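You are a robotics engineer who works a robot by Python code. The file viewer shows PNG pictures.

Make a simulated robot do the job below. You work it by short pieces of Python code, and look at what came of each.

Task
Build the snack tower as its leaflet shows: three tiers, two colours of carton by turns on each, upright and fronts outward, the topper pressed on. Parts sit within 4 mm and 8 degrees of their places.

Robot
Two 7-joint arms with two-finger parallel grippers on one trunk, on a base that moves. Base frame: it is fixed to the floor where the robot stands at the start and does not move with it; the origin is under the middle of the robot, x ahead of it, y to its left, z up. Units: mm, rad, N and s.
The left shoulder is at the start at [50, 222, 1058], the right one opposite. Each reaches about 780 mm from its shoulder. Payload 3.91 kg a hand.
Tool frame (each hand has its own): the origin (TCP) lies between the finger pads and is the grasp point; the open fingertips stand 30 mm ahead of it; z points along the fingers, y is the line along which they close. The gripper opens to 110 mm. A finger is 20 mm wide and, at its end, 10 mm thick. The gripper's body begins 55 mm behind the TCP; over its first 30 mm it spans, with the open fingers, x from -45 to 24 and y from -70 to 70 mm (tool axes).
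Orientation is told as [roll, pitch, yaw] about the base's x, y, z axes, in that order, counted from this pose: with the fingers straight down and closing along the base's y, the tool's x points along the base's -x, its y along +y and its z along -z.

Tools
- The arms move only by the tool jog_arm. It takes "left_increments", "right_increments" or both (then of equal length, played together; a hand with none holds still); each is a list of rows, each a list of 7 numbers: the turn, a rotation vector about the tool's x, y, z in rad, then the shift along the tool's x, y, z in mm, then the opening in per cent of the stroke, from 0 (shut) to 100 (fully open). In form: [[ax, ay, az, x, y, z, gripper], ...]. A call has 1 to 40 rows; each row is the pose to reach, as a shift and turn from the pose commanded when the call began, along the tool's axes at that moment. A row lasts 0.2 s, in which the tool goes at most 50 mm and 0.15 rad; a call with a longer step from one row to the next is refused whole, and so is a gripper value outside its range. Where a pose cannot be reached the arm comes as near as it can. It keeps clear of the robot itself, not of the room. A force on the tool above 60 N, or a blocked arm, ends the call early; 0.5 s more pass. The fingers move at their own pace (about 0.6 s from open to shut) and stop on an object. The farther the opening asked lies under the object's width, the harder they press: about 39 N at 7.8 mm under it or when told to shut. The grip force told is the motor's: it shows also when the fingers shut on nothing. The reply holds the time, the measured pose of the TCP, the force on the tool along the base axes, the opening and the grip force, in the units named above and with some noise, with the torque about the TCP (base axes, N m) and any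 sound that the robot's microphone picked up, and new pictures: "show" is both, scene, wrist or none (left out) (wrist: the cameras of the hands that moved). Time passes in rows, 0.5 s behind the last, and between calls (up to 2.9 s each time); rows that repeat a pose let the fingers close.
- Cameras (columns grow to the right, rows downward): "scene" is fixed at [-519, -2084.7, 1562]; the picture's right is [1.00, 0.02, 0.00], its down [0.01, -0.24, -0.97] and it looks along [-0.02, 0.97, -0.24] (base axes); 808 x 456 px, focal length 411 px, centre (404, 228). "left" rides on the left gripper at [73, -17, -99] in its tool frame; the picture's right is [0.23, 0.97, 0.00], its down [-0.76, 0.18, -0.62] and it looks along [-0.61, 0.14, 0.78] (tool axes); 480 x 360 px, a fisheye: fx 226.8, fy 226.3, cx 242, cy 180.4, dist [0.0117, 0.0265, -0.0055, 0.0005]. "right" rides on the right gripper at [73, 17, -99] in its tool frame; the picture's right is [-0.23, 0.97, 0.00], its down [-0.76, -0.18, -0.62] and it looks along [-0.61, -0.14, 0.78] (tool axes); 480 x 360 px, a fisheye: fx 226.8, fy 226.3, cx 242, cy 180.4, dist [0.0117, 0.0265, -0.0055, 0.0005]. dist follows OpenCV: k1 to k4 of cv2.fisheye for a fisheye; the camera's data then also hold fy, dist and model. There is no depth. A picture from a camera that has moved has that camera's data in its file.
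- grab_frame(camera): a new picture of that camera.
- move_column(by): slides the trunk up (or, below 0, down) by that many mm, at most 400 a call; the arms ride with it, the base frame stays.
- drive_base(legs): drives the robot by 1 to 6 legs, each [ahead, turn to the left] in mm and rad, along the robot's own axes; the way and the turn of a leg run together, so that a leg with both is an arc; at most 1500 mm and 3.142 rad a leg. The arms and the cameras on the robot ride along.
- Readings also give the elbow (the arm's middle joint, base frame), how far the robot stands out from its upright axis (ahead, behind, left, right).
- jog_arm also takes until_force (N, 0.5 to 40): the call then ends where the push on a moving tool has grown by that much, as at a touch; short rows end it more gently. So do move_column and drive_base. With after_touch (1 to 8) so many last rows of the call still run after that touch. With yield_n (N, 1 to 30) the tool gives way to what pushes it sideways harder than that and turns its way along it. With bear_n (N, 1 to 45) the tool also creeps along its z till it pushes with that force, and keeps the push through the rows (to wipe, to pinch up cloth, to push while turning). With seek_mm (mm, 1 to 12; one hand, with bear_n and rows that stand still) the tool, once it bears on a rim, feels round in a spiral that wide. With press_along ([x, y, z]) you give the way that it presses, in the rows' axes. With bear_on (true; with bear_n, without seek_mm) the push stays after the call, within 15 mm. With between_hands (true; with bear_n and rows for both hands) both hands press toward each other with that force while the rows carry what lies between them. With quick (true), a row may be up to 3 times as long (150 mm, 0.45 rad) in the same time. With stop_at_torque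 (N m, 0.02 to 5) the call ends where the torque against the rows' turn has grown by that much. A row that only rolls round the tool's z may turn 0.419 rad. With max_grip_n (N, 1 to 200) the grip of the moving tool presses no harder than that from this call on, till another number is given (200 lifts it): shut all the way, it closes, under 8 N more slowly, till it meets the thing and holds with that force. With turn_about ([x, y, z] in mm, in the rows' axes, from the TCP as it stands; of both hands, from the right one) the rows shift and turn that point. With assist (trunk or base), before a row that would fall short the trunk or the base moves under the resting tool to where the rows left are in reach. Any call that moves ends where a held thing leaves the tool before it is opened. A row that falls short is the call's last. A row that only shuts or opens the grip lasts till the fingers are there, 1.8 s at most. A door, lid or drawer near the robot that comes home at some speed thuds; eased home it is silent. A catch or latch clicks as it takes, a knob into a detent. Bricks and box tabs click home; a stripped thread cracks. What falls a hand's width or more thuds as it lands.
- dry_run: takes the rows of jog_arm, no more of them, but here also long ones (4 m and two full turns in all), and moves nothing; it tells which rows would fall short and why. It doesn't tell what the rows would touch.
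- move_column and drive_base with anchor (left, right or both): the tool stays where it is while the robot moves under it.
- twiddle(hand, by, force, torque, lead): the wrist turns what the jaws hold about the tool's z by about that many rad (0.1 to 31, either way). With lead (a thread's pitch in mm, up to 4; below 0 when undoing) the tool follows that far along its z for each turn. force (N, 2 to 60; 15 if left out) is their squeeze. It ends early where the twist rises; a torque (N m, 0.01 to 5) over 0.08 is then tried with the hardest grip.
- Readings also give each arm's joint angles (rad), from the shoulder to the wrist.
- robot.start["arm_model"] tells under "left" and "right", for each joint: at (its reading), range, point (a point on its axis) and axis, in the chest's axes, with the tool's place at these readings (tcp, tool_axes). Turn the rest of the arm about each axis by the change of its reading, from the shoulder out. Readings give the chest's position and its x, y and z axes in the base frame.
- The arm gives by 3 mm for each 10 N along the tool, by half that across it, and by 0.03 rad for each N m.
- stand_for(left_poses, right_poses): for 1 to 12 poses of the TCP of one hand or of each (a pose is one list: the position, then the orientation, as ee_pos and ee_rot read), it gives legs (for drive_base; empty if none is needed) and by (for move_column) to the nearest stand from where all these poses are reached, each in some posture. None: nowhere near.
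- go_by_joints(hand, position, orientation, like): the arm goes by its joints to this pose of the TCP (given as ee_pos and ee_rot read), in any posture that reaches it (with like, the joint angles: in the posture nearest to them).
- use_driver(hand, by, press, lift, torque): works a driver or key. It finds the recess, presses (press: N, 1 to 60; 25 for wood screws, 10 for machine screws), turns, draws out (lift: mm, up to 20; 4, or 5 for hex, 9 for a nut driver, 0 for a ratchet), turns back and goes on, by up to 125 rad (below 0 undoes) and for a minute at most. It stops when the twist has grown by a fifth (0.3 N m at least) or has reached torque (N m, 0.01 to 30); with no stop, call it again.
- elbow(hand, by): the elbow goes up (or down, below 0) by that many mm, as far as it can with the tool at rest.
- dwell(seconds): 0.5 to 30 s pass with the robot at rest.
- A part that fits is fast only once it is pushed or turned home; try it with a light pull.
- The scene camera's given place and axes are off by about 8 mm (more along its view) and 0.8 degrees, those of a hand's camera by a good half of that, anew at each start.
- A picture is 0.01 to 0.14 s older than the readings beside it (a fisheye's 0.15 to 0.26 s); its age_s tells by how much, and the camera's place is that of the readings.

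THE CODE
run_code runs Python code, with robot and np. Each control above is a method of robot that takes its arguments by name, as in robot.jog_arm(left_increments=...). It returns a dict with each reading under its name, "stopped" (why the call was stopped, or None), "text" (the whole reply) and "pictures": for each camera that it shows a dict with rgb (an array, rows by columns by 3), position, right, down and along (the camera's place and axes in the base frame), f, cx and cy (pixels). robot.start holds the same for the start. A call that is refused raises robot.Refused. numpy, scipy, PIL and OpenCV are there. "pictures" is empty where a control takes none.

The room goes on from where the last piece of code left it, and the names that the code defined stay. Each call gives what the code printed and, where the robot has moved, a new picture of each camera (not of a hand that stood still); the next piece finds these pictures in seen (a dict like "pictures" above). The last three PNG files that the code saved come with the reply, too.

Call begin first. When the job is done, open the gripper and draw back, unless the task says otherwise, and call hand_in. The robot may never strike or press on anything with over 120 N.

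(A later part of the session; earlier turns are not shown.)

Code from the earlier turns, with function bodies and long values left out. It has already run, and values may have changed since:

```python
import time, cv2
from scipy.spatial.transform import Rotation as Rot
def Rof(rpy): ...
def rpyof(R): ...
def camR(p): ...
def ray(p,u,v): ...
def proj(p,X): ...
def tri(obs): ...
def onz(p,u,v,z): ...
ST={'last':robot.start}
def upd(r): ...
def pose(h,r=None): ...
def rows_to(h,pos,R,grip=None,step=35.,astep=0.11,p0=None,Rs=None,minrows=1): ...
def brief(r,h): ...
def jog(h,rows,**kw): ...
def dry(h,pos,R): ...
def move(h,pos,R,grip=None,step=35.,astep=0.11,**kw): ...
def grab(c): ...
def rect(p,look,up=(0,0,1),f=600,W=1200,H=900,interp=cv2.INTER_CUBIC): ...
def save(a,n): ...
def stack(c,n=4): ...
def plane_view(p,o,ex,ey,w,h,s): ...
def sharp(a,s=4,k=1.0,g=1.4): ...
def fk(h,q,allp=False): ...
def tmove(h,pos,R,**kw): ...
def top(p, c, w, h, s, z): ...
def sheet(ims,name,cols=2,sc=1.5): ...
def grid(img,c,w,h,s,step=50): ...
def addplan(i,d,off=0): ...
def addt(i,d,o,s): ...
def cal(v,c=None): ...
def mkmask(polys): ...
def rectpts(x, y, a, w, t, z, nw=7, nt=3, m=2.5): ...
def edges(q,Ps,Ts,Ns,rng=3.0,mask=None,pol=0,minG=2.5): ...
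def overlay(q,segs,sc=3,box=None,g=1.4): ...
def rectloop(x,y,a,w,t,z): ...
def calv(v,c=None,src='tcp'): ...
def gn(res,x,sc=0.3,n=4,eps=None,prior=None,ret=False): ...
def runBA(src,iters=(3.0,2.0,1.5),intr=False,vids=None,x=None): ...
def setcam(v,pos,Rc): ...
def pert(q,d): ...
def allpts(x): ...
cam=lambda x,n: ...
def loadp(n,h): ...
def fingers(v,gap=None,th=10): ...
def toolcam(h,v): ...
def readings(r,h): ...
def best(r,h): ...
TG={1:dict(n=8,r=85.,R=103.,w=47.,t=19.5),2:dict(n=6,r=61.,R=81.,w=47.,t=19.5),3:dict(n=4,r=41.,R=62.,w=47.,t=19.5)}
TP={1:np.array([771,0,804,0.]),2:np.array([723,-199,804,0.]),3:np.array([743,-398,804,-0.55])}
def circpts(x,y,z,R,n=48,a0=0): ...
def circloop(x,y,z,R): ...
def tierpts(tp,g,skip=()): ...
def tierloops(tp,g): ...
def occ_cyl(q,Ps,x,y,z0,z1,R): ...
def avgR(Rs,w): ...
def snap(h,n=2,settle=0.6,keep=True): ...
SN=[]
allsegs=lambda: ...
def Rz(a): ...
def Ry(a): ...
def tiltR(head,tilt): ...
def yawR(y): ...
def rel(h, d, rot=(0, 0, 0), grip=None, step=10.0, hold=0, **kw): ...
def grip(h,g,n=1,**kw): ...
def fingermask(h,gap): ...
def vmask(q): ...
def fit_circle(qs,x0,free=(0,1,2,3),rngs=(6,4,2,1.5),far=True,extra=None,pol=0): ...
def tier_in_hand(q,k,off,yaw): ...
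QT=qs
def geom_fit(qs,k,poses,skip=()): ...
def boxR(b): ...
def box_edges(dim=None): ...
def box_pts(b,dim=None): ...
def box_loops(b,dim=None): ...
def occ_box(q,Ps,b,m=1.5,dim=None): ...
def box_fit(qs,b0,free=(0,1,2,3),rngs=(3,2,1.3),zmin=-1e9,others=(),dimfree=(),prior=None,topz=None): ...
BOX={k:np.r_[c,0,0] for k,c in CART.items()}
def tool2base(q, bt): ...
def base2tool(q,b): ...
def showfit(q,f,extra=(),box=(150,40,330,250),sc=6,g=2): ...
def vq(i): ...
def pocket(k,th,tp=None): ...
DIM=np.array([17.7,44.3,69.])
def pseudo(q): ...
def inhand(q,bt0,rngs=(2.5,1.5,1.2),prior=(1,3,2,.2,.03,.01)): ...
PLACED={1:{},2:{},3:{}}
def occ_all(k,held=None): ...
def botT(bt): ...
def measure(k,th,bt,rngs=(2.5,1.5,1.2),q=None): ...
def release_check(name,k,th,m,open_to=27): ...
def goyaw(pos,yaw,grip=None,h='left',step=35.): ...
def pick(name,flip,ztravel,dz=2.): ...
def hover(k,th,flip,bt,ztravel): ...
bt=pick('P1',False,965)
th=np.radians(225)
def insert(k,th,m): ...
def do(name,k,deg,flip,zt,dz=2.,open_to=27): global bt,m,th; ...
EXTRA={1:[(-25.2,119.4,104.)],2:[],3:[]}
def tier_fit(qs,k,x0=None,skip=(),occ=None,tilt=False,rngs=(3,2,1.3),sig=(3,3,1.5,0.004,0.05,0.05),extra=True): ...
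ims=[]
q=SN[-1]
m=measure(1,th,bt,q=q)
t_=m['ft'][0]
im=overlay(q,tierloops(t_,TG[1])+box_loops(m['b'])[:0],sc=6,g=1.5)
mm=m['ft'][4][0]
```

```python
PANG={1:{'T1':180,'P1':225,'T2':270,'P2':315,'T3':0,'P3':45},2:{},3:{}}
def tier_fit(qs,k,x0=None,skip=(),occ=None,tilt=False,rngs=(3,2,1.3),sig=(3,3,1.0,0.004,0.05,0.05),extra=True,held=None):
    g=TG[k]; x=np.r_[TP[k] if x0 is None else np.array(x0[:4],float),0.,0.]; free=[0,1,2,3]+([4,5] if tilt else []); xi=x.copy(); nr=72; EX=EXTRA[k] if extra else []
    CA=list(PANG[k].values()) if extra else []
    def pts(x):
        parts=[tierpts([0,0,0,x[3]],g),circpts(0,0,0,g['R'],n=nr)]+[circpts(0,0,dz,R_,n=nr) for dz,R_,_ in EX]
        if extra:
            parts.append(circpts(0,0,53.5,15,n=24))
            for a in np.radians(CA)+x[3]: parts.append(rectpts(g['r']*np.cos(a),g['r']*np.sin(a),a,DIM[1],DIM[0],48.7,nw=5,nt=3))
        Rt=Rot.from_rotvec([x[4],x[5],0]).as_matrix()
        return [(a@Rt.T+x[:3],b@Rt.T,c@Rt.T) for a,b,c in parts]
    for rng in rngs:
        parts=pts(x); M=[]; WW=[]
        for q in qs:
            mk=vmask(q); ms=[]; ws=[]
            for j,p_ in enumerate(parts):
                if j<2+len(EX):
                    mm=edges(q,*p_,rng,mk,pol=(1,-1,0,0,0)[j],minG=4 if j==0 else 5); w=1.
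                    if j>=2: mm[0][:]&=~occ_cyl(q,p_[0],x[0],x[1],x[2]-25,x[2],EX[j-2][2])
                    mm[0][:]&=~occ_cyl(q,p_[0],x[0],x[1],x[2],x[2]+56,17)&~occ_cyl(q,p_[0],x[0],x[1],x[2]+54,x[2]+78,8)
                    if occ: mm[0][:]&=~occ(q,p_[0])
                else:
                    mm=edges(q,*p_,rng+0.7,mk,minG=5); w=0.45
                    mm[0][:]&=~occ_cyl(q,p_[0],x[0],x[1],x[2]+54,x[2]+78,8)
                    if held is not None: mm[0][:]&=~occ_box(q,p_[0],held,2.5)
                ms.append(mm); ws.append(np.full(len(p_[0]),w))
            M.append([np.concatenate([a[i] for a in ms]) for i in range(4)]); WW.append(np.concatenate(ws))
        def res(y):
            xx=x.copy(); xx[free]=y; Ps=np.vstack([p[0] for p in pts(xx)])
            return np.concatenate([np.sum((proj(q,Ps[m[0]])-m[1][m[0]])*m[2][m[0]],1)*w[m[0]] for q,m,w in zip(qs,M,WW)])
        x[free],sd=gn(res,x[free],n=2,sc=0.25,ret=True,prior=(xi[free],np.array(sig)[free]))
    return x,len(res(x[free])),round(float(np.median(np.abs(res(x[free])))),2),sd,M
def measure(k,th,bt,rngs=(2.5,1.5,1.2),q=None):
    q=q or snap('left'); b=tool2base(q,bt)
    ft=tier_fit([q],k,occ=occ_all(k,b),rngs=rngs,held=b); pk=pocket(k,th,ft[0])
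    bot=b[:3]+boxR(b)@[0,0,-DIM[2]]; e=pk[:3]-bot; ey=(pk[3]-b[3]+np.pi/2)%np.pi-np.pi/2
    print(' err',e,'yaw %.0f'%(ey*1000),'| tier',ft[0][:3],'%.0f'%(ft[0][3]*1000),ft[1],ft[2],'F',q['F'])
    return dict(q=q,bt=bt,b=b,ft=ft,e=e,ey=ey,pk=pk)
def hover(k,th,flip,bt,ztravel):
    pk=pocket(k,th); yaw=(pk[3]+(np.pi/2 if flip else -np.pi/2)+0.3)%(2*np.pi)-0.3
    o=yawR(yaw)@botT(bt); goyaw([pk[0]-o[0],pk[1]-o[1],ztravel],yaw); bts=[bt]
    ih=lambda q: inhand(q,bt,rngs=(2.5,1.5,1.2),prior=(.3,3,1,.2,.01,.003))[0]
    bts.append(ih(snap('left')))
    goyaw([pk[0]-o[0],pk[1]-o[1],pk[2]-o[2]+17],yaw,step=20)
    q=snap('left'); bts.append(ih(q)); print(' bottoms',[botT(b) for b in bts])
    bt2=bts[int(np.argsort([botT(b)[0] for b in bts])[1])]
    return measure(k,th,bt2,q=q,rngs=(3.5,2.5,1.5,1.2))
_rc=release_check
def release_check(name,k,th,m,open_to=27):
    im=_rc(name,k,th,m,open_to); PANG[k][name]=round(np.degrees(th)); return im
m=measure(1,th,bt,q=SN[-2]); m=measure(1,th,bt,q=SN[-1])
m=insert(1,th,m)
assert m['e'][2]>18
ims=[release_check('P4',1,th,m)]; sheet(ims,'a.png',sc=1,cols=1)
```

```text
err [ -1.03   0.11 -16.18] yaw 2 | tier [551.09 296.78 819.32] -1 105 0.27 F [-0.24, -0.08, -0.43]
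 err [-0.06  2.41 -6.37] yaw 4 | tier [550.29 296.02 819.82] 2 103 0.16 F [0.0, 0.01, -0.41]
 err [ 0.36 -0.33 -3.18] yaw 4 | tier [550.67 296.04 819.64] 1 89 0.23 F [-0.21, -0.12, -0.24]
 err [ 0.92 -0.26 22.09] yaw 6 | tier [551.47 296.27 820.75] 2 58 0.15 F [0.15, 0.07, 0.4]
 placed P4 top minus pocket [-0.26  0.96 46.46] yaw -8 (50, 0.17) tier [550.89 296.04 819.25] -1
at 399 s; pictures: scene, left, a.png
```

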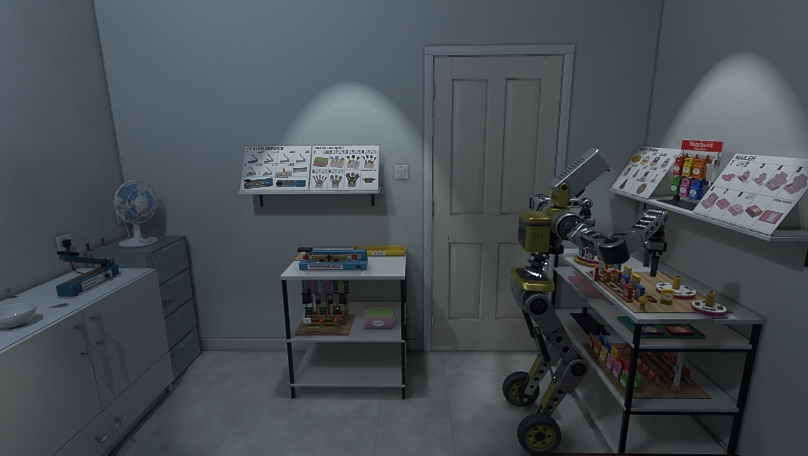

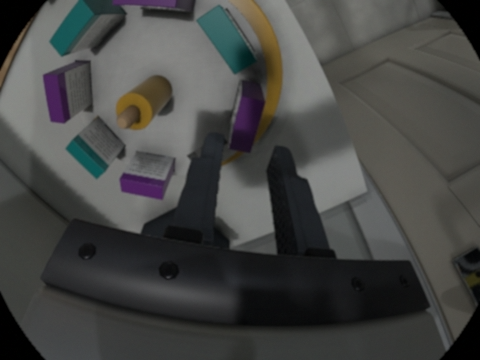

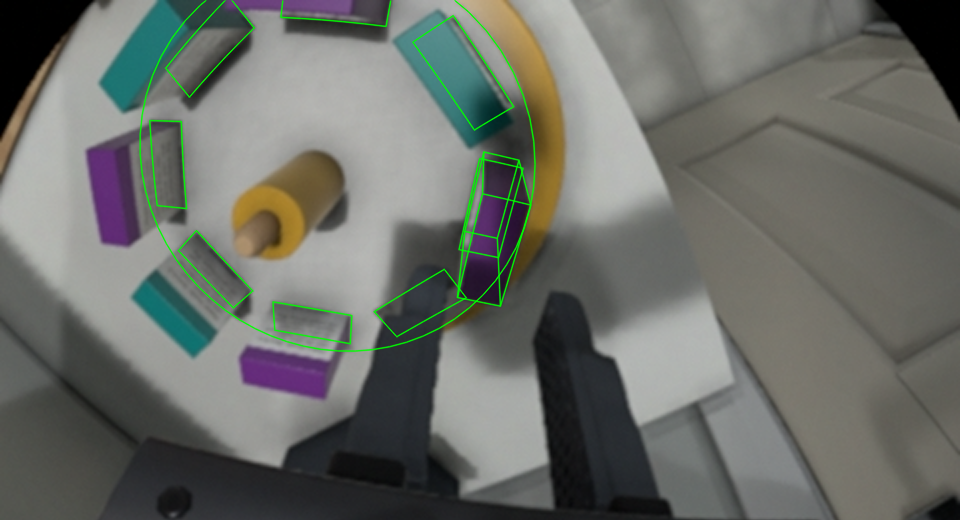

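```python
TP[1][3]=-0.0035
ims=[do('T4',1,90,True,962)]; sheet(ims,'a.png',sc=1,cols=1)
```

```text
T4 seen [ 0.46 -0.    0.18 -0.  ] (49, 0.13)
 in hand [-0.45  0.55  0.96] [-0.75  0.51 69.96] (36, 0.09) expected z 2.0
 bottoms [array([-0.75,  0.51, 69.96]), array([-1.54,  0.46, 71.48]), array([-0.62,  0.57, 69.67])]
 err [ -3.22   0.38 -20.99] yaw -4 | tier [549.71 296.05 816.29] -6 57 0.4 F [-0.34, -0.12, -0.38]
 err [ 0.16 -0.03 -3.96] yaw -2 | tier [549.01 295.33 816.99] -4 48 0.34 F [-0.11, 0.23, -0.47]
 err [ 2.38  1.28 -1.43] yaw -0 | tier [551.77 295.86 817.3 ] -3 35 0.24 F [-0.11, -0.32, 0.08]
Traceback (most recent call last):
  File "code55", line 3, in <module>
    ims=[do('T4',1,90,True,962)]; sheet(ims,'a.png',sc=1,cols=1)
         ~~^^^^^^^^^^^^^^^^^^^^
  File "code49", line 33, in do
    assert m['e'][2]>18, 'not down'
           ^^^^^^^^^^^^
AssertionError: not down
at 424 s; pictures: scene, left
```

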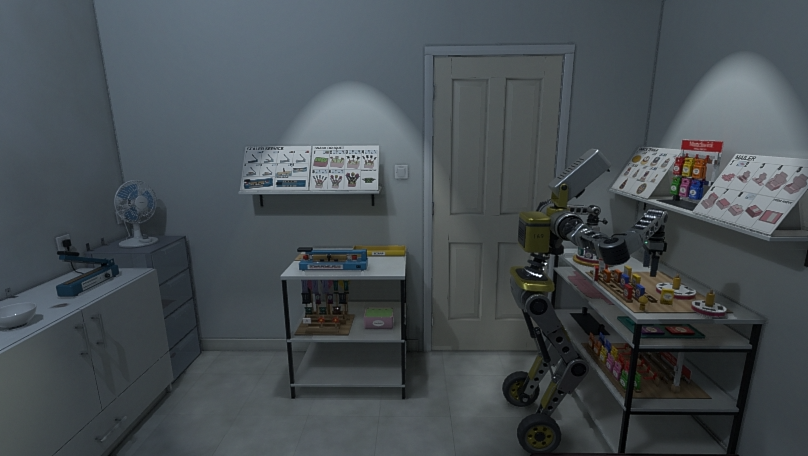

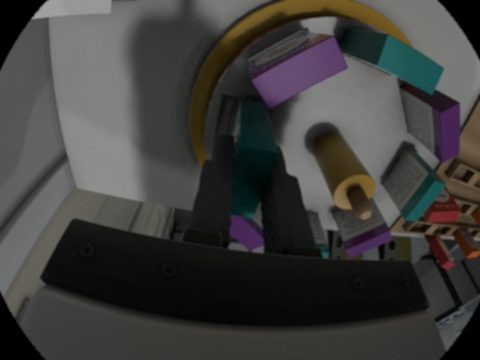

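```python
print(m['q']['tcp'],m['bt'][0],botT(m['bt']))
r=rel('left',[0,0,4]); q=snap('left'); m=measure(1,th,m['bt'],q=q)
def showtier(m,k,sc=5,box=(150,0,480,270),tp=None,g=1.8):
    im=overlay(m['q'],tierloops(m['ft'][0] if tp is None else tp,TG[k])+[m['b'][:3]+(rectloop(0,0,0,DIM[1],DIM[0],-DIM[2]))@boxR(m['b']).T],sc=sc,g=g); mm=m['ft'][4][0]
    for p_ in mm[1][mm[0]]: cv2.circle(im,tuple(np.round((p_+.5)*sc-.5).astype(int)),3,(255,0,0),-1)
    return im[box[1]*sc:box[3]*sc,box[0]*sc:box[2]*sc]
save(showtier(m,1,tp=TP[1]),'a.png'); print(TP[1], pocket(1,th)[:3]-(m['b'][:3]+boxR(m['b'])@[0,0,-69]))
save(overlay(q,[],sc=10,box=(195,60,305,170),g=2.5),'b.png')
```

```text
[549.87 378.33 888.7 ] [-0.45  0.55  0.96] [-0.75  0.51 69.96]
 err [ 1.03  0.06 -6.6 ] yaw -7 | tier [550.11 294.9  816.48] -10 49 0.25 F [0.36, 0.22, 0.11]
[551.29 295.99 819.42  -0.  ] [ 1.65  1.15 -3.65]
at 425 s; pictures: scene, left, a.png, b.png
```

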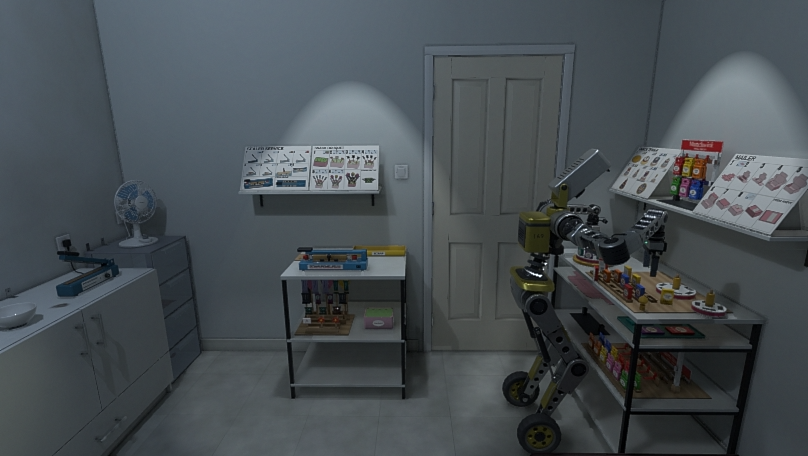

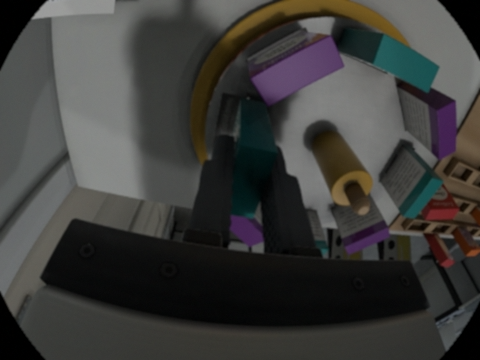

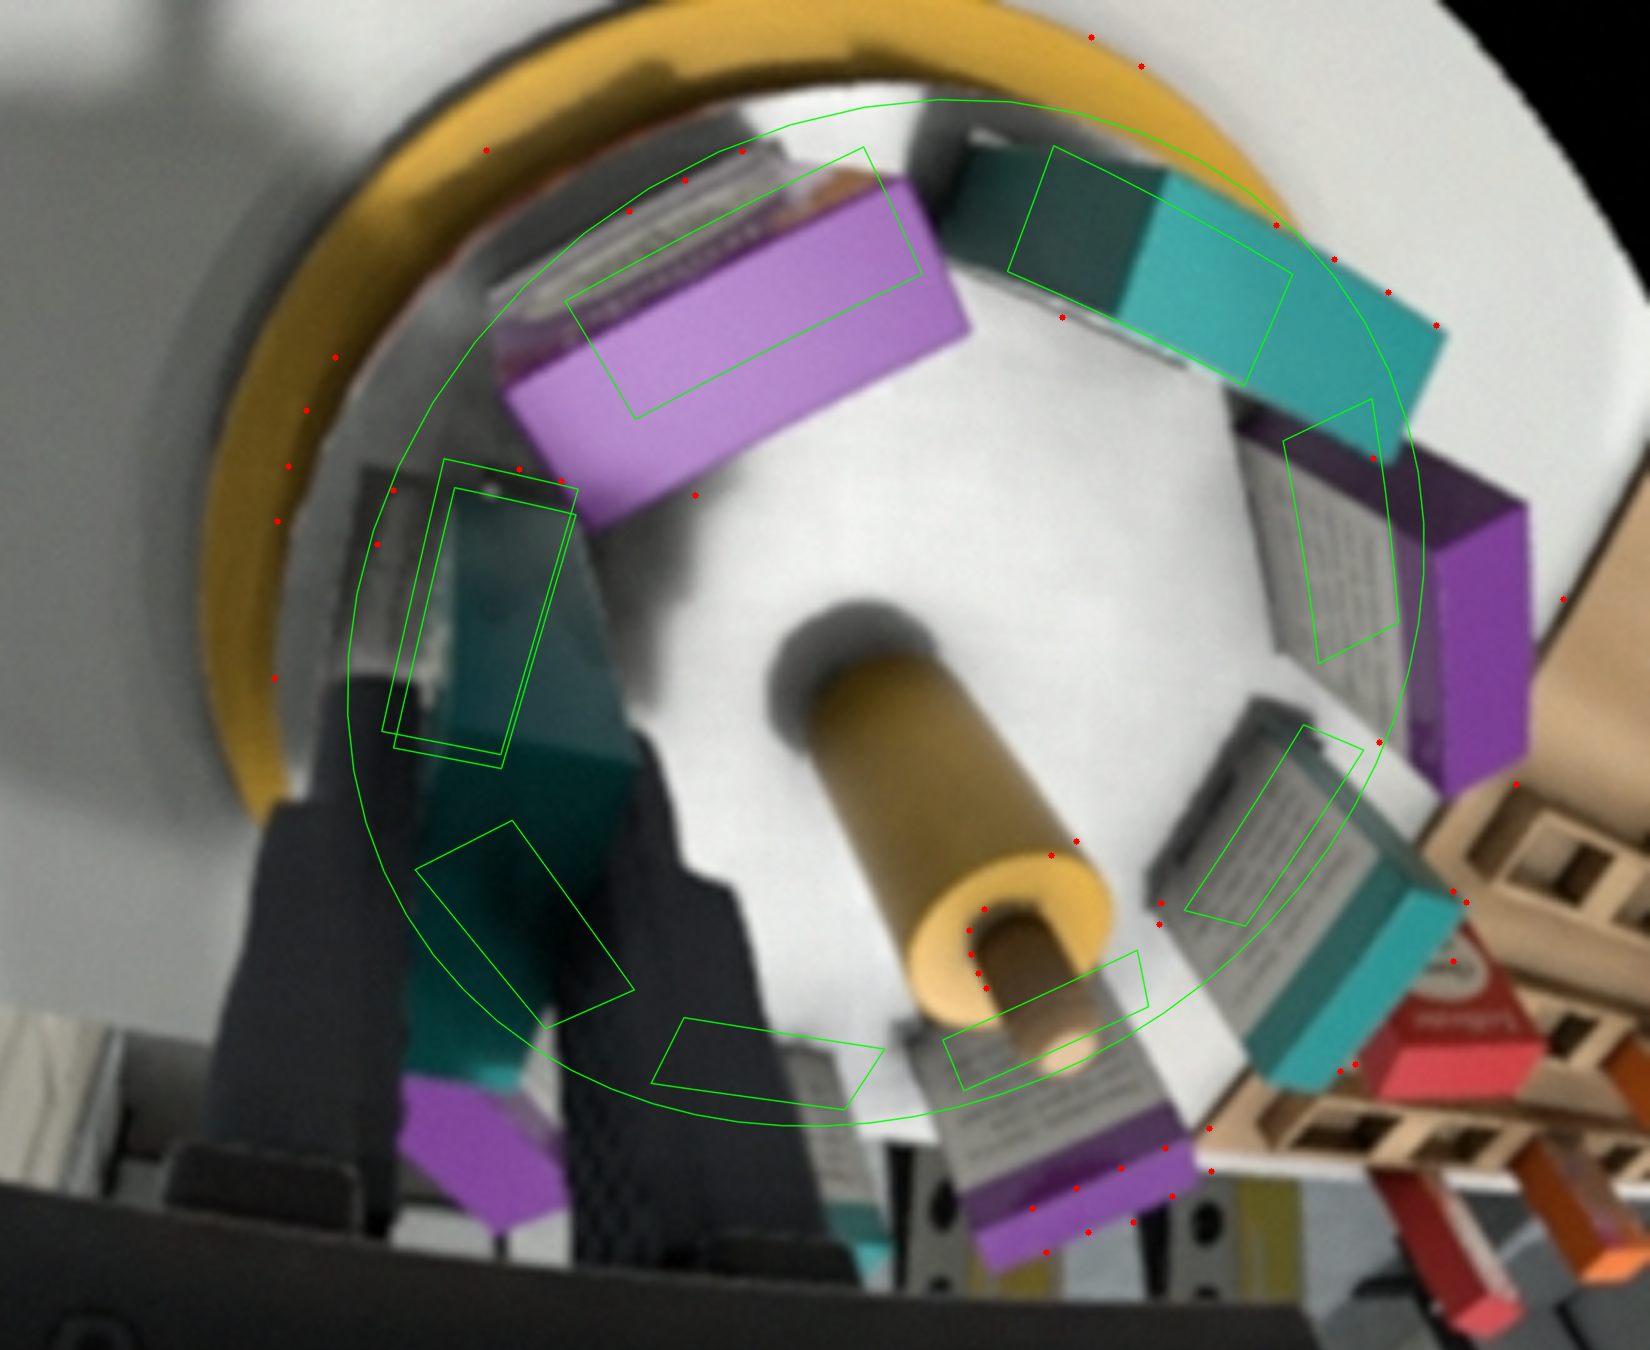

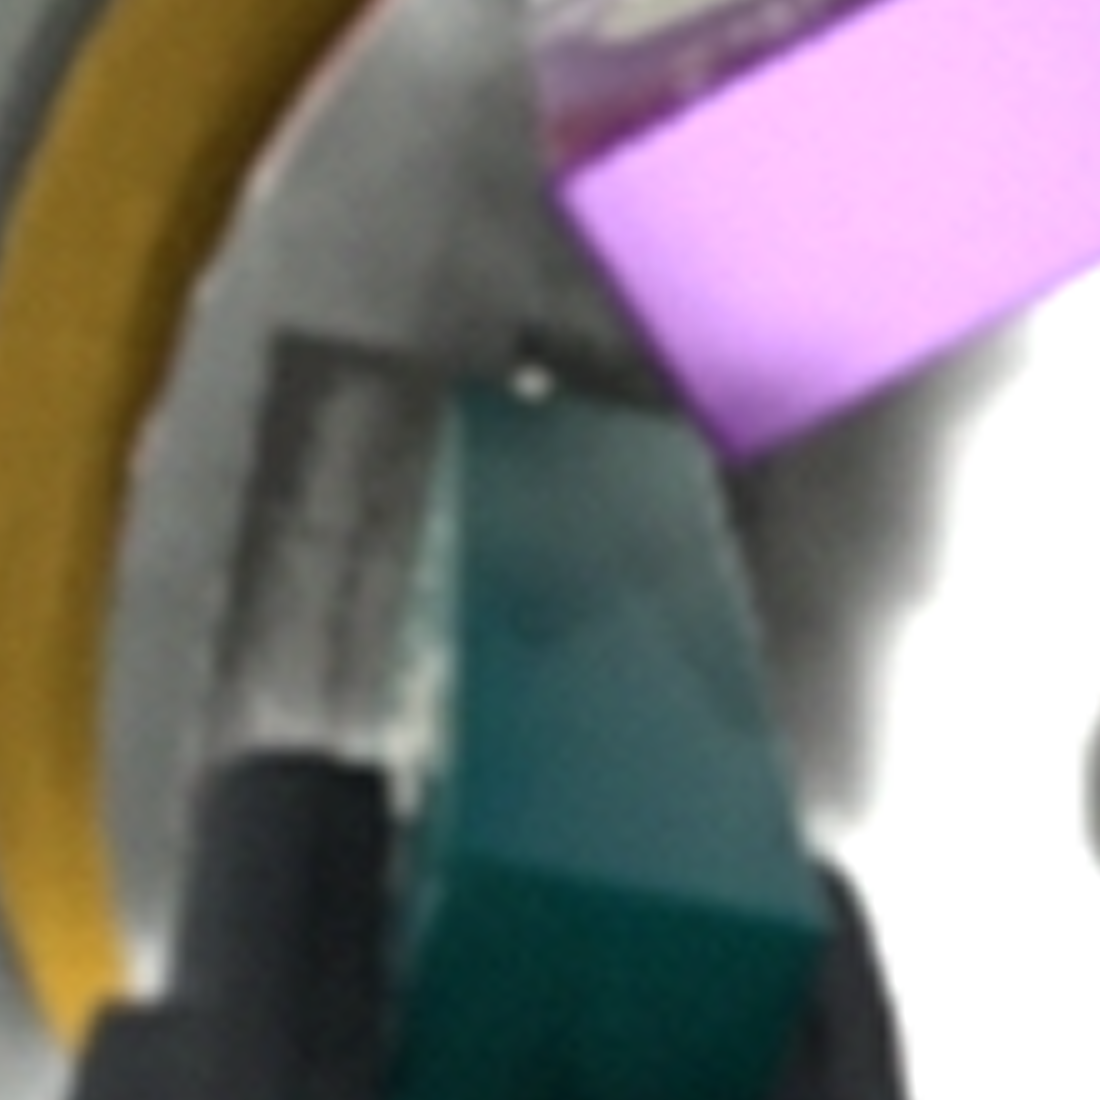

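```python
segs=tierloops(TP[1],TG[1])+[circloop(TP[1][0],TP[1][1],794,119)]+[rectloop(c[0],c[1],c[3],44.6,17.7,c[2]) for c in list(BOX.values())+list(PLACED[1].values())]+tierloops(TP[2],TG[2])
for q_ in SN[-8:]: print(q_['tcp'],rpyof(q_['R'])[2],q_['src'],q_['q'],q_['F'])
sheet([overlay(q_,segs,sc=2,box=(0,0,480,280),g=1.5) for q_ in SN[-7:-1]],'a.png',sc=1)
print(ST['last']['text'])
```

```text
[491.43 355.69 936.19] 0.7819440603394918 (array([490.8, 355.1, 936.2]), array([491.85, 355.68, 936.19]), array([491.49, 356.03, 936.2 ])) [1.236, 1.499, -1.243, 1.576, -1.59, 1.56, -2.285] [0.34, -0.47, -0.42]
[587.72  94.3  907.18] -1.644481792983079 (array([588.1,  94.2, 908. ]), array([587.8 ,  93.96, 907.88]), array([587.45,  94.59, 906.26])) [1.262, 0.855, -1.257, 1.641, -1.768, 1.658, 2.243] [-0.08, -0.19, -0.23]
[586.53  96.13 960.43] -1.6542515580713921 (array([586.4,  95.7, 960. ]), array([586.65,  96.52, 961.62]), array([586.53,  96.11, 959.88])) [1.346, 0.857, -1.199, 1.651, -1.705, 1.778, 2.243] [0.27, -0.15, 0.17]
[551.18 380.71 962.87] 3.1385753566312014 (array([551.6, 380.3, 962.7]), array([550.46, 380.07, 963.5 ]), array([551.42, 381.36, 962.54])) [1.342, 1.262, -1.185, 1.213, -1.698, 1.71, -0.07] [-0.17, 0.05, 0.09]
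[554.05 379.41 907.25] 3.1394829724671602 (array([555.1, 378.8, 907.6]), array([552.68, 379.52, 907.98]), array([554.37, 379.68, 906.57])) [1.222, 1.257, -1.213, 1.206, -1.682, 1.555, -0.07] [-0.34, -0.12, -0.38]
[549.83 379.1  890.92] 3.1391404966768914 (array([550.4, 379.3, 891.2]), array([549.04, 379.27, 890.93]), array([550.03, 378.88, 890.75])) [1.182, 1.264, -1.222, 1.215, -1.674, 1.508, -0.066] [-0.11, 0.23, -0.47]
[549.87 378.33 888.7 ] 3.1386906248792688 (array([550.1, 378.1, 888.9]), array([549.59, 378.63, 889.73]), array([549.94, 378.25, 887.89])) [1.176, 1.267, -1.22, 1.222, -1.674, 1.497, -0.063] [-0.11, -0.32, 0.08]
[550.15 378.59 893.04] 3.1387555217652556 (array([550.6, 378.8, 893.5]), array([549.2 , 378.57, 893.33]), array([550.55, 378.49, 892.6 ])) [1.183, 1.269, -1.218, 1.225, -1.674, 1.508, -0.061] [0.36, 0.22, 0.11]
clock: 425.4
left_ee_pos: [550.6, 378.8, 893.5]
left_ee_rot: [-0.003, 0.007, 3.138]
left_contact_force: [0.1, -0.2, -0.1]
left_mean force: [0.36, 0.22, 0.11]
left_moment: [0.0, -0.01, 0.0]
left_finger_gap: 17.2
left_grasp_force: 13.7
left_joint angles: [1.183, 1.269, -1.218, 1.225, -1.674, 1.508, -0.061]
left_elbow: [264.1, 341.8, 1101.3]
right_ee_pos: [399.7, -519.0, 1039.2]
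right_ee_rot: [-0.005, -0.001, -0.301]
right_contact_force: [-0.2, -0.2, -0.2]
right_mean force: [-0.16, 0.06, 0.28]
right_moment: [0.0, 0.01, 0.0]
right_finger_gap: 110.1
right_grasp_force: 0.1
right_joint angles: [2.485, 1.578, -2.108, 2.239, -1.339, 1.868, -2.149]
right_elbow: [176.9, -678.4, 1142.6]
trunk travel left (down, up): [-377.0, 106.0]
robot x, y, heading: [111.8, -161.0, -0.004]
stands out: [538.0, 293.0, 595.0, 582.0]
chest position: [110.0, -159.5, 1135.2]
chest axes: [[1.0, -0.0022, 0.0], [0.0022, 1.0, 0.0], [0.0, 0.0, 1.0]]
stops so far: 1
at 425 s; pictures: a.png
```

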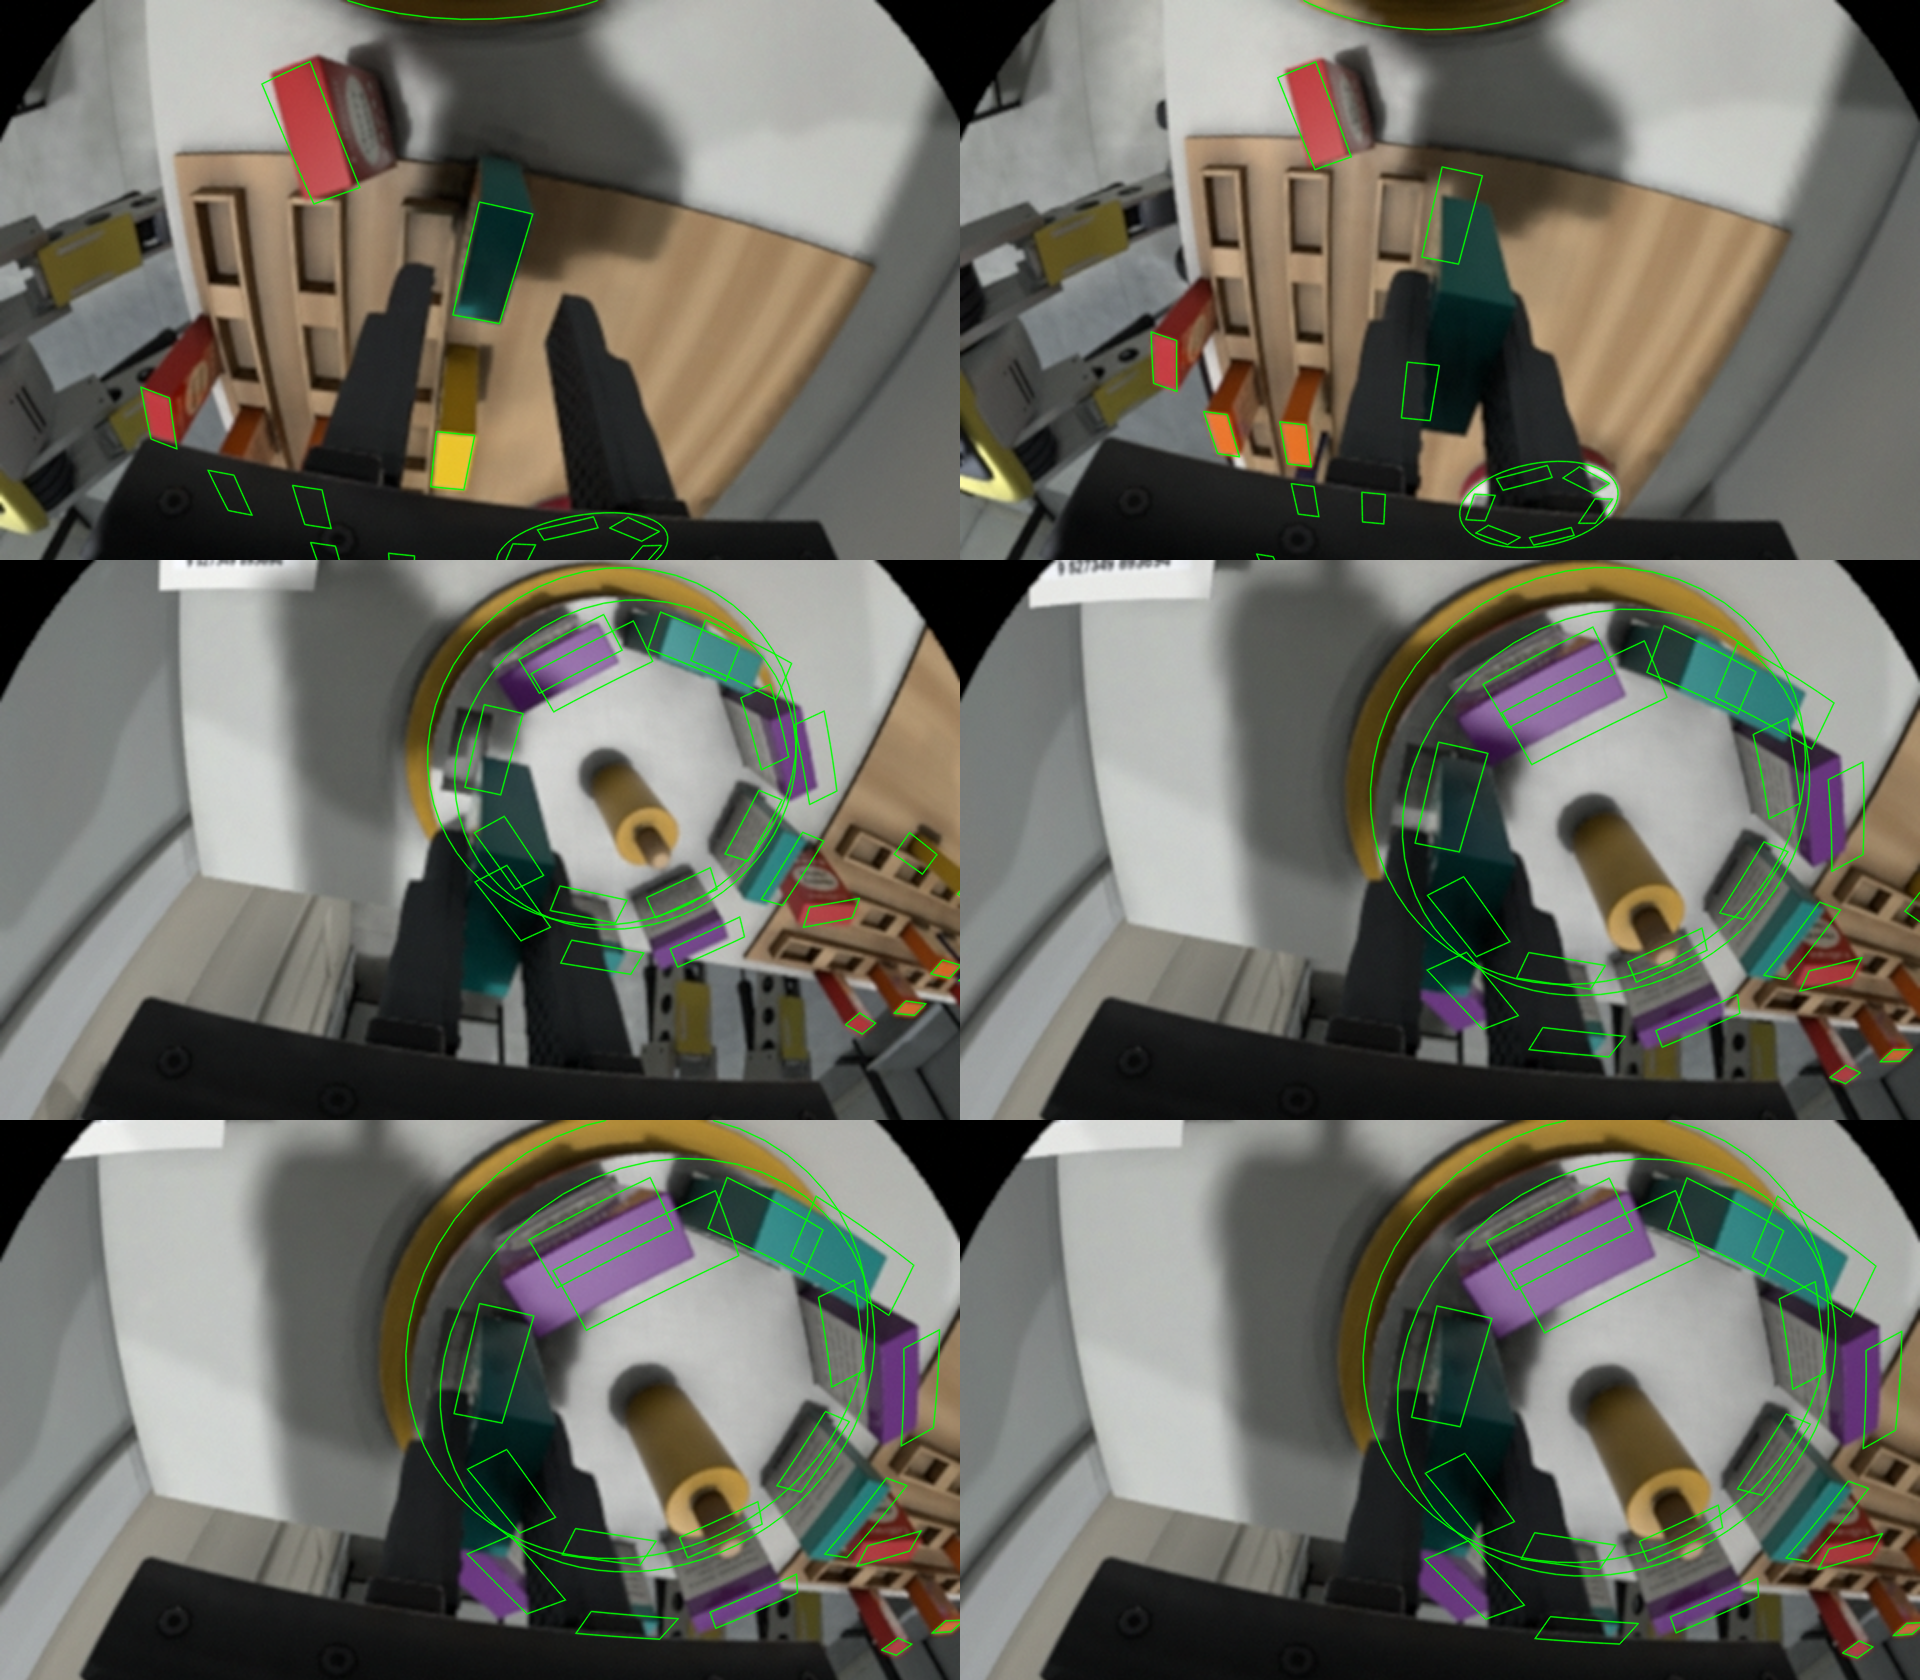

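```python
def refresh_placed():
    for kk in PLACED:
        for n_,a in PANG[kk].items():
            pk=pocket(kk,np.radians(a)); PLACED[kk][n_]=np.r_[pk[:2],pk[2]+49,pk[3],0,0]
TP[1]=np.array([552.,308.,819.3,-0.0035]); refresh_placed(); bt=m['bt']
for it in range(2):
    fs=[]
    for q_ in SN[-5:]:
        b_=tool2base(q_,bt); ft=tier_fit([q_],1,occ=occ_all(1,b_),held=b_,rngs=(5,3,2,1.3),sig=(5,5,1,0.05,.05,.05)); fs.append(ft[0][:4]); print(ft[0][:3],ft[0][3]*1000,ft[1:3])
    TP[1]=np.median(fs,0); refresh_placed()
m=measure(1,th,bt,q=SN[-1]); save(showtier(m,1),'a.png')
```

```text
[547.74 308.29 820.23] 6.062509425722255 (157, 0.18)
[548.79 307.61 820.25] 7.805127819168191 (137, 0.18)
[547.82 307.37 820.76] 6.043909424200435 (128, 0.18)
[548.14 306.71 819.83] 6.295969466322364 (123, 0.21)
[548.36 306.98 820.39] 6.971666869244615 (129, 0.2)
[547.83 308.27 820.46] 7.224557041196382 (146, 0.2)
[548.81 307.58 820.37] 8.334397512768836 (131, 0.19)
[548.   307.33 820.9 ] 7.197033605020088 (123, 0.2)
[548.32 306.72 819.91] 6.975750372108454 (122, 0.19)
[548.57 306.96 820.48] 7.962627325464589 (131, 0.23)
 err [-2.04 12.13 -2.6 ] yaw 11 | tier [548.55 306.97 820.48] 8 128 0.23 F [0.36, 0.22, 0.11]
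at 425 s; pictures: a.png
```

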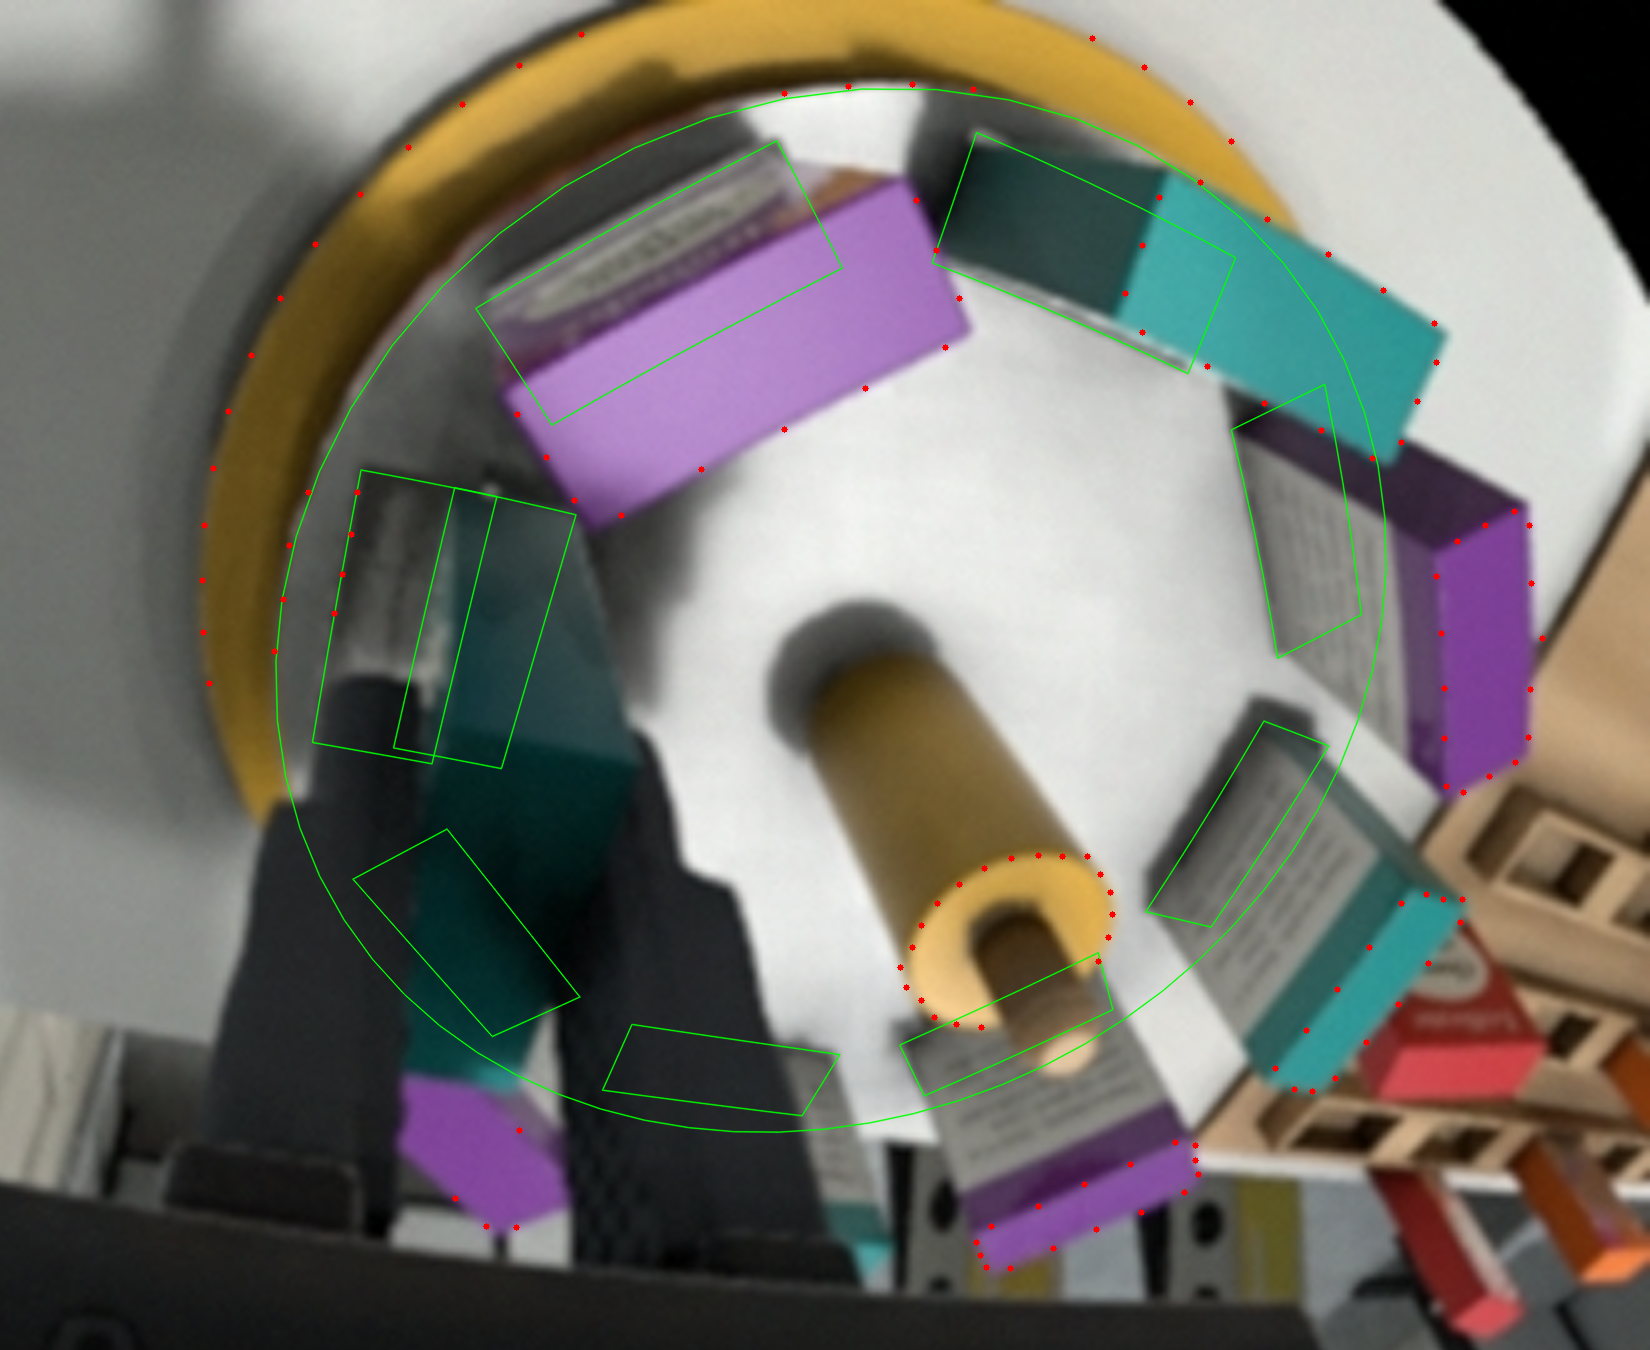

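```python
TP[1][3]=0.003; TP[1][2]=819.6; refresh_placed()
for q_ in SN[-6:]: print(botT(inhand(q_,bt,rngs=(2.5,1.5,1.2),prior=(.3,3,1,.2,.01,.003))[0]))
r=rel('left',[0,0,2]); r=rel('left',[m['e'][0]+0.5,m['e'][1],0],step=5)
m=measure(1,th,bt); m=insert(1,th,m)
assert m['e'][2]>18
ims=[release_check('T4',1,th,m)]; sheet(ims,'a.png',sc=1,cols=1)
```

```text
[-0.71  0.49 69.86]
[-1.54  0.46 71.48]
[-0.62  0.57 69.67]
[-0.52  0.54 69.48]
[-0.59  0.54 69.34]
[-0.5   0.55 69.43]
 err [-0.14 -0.61 -4.19] yaw 9 | tier [548.63 306.94 819.84] 6 121 0.19 F [-0.36, 0.05, -0.57]
 err [-0.2  -0.2  -4.05] yaw 0 | tier [548.82 307.48 820.65] 6 121 0.18 F [0.08, 0.09, 0.05]
 err [ 0.53  0.83 21.16] yaw 0 | tier [548.38 307.8  821.23] 6 94 0.27 F [0.07, 0.08, 0.14]
 placed T4 top minus pocket [-1.04 -0.7  47.82] yaw -3 (42, 0.23) tier [548.29 307.81 820.84] 7
at 437 s; pictures: scene, left, a.png
```

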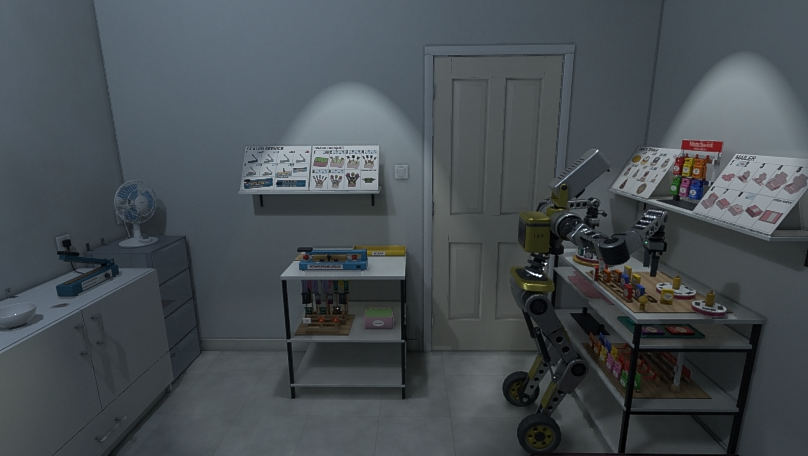

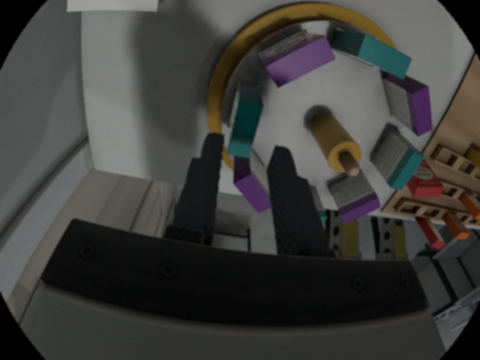

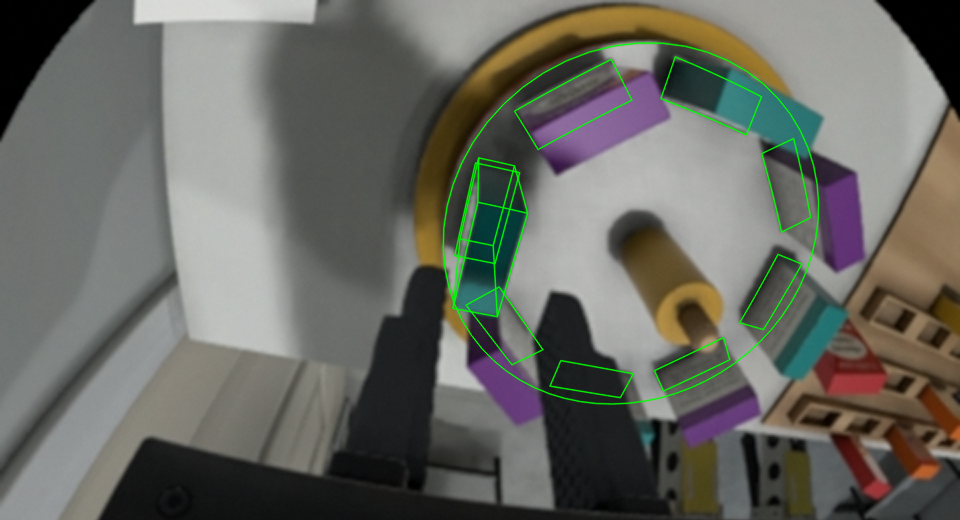

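```python
def axis_z(q,u,v,xy):
    o_,d=ray(q,u,v); t=(np.array(xy)-o_[:2])@d[:2]/(d[:2]@d[:2]); return o_+t*d
print('pin top',axis_z(SN[-3],150+1072/5,1055/5,TP[1][:2]))
goyaw([548,390,985],np.pi)
RT=tiltR(0.0,0.48); zt=RT[:,2]
tmove('left',[548,307,985],RT,grip=50); qa=snap('left')
tmove('left',[548,307,965],RT); qb=snap('left')
fs=[tier_fit([q_],1,occ=occ_all(1))[:3] for q_ in (qa,qb)]; print(fs)
for q_,f_ in zip((qa,qb),fs): print(fit_circle([q_],[*f_[0][:2],f_[0][2]+53.5,15],free=(0,1),rngs=(2,1.3),far=False))
PIN1=np.mean([f_[0][:4] for f_ in fs],0)
save(overlay(qb,tierloops(PIN1,TG[1])+[circloop(*PIN1[:2],PIN1[2]+53.5,15),circloop(*PIN1[:2],PIN1[2]+76,3.5)],sc=3,box=(0,0,480,270)),'b.png')
tmove('left',[590,100,985],RT)
g2=np.r_[TP[2][:2],850.]; dry('left',g2,RT)
tmove('left',g2-zt*55+[0,0,35],RT)
q=snap('left'); ft=tier_fit([q],2,sig=(5,5,2,.05,.05,.05)); print(ft[:3]); TP[2]=ft[0][:4].copy()
x,md=geom_fit([q],2,[np.r_[TP[2],0,0]]); print(x,md)
save(overlay(q,tierloops(ft[0],TG[2]),sc=3,box=(0,0,480,270),g=1.6),'a.png')
```

```text
pin top [542.15 312.32 890.99]
left pos [547.7, 306.1, 985.1] rot [-0.004, 0.473, 3.134] F [0.4, 0.3, 0.1] gap 55.2 gf 0.1 stop None | 
left pos [547.7, 306.3, 966.2] rot [0.003, 0.484, -3.136] F [-0.4, 0.2, -0.1] gap 55.2 gf 0.0 stop None | 
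[(array([550.26, 307.58, 820.19,   0.01,   0.  ,   0.  ]), 133, 0.13), (array([549.8 , 306.74, 820.44,   0.01,   0.  ,   0.  ]), 117, 0.12)]
(array([550.21, 307.62, 873.69,  15.  ]), 115, np.float64(0.23226518248989197))
(array([549.8 , 306.87, 873.94,  15.  ]), 119, np.float64(0.22372126795929076))
left pos [589.7, 100.7, 985.7] rot [0.002, 0.484, -3.137] F [-0.4, -0.8, 0.3] gap 55.2 gf 0.1 stop None | 
every row is in reach
left pos [697.1, -195.6, 932.8] rot [-0.003, 0.478, 3.137] F [-0.6, -0.5, 0.5] gap 55.2 gf 0.1 stop None | 
(array([ 723.93, -198.65,  807.86,    0.01,    0.  ,    0.  ]), 169, 0.13)
[  46.48   19.7    79.73  723.83 -198.69  807.42    0.01    0.     -0.  ] 0.05428670009773271
at 446 s; pictures: scene, left, b.png, a.png
```

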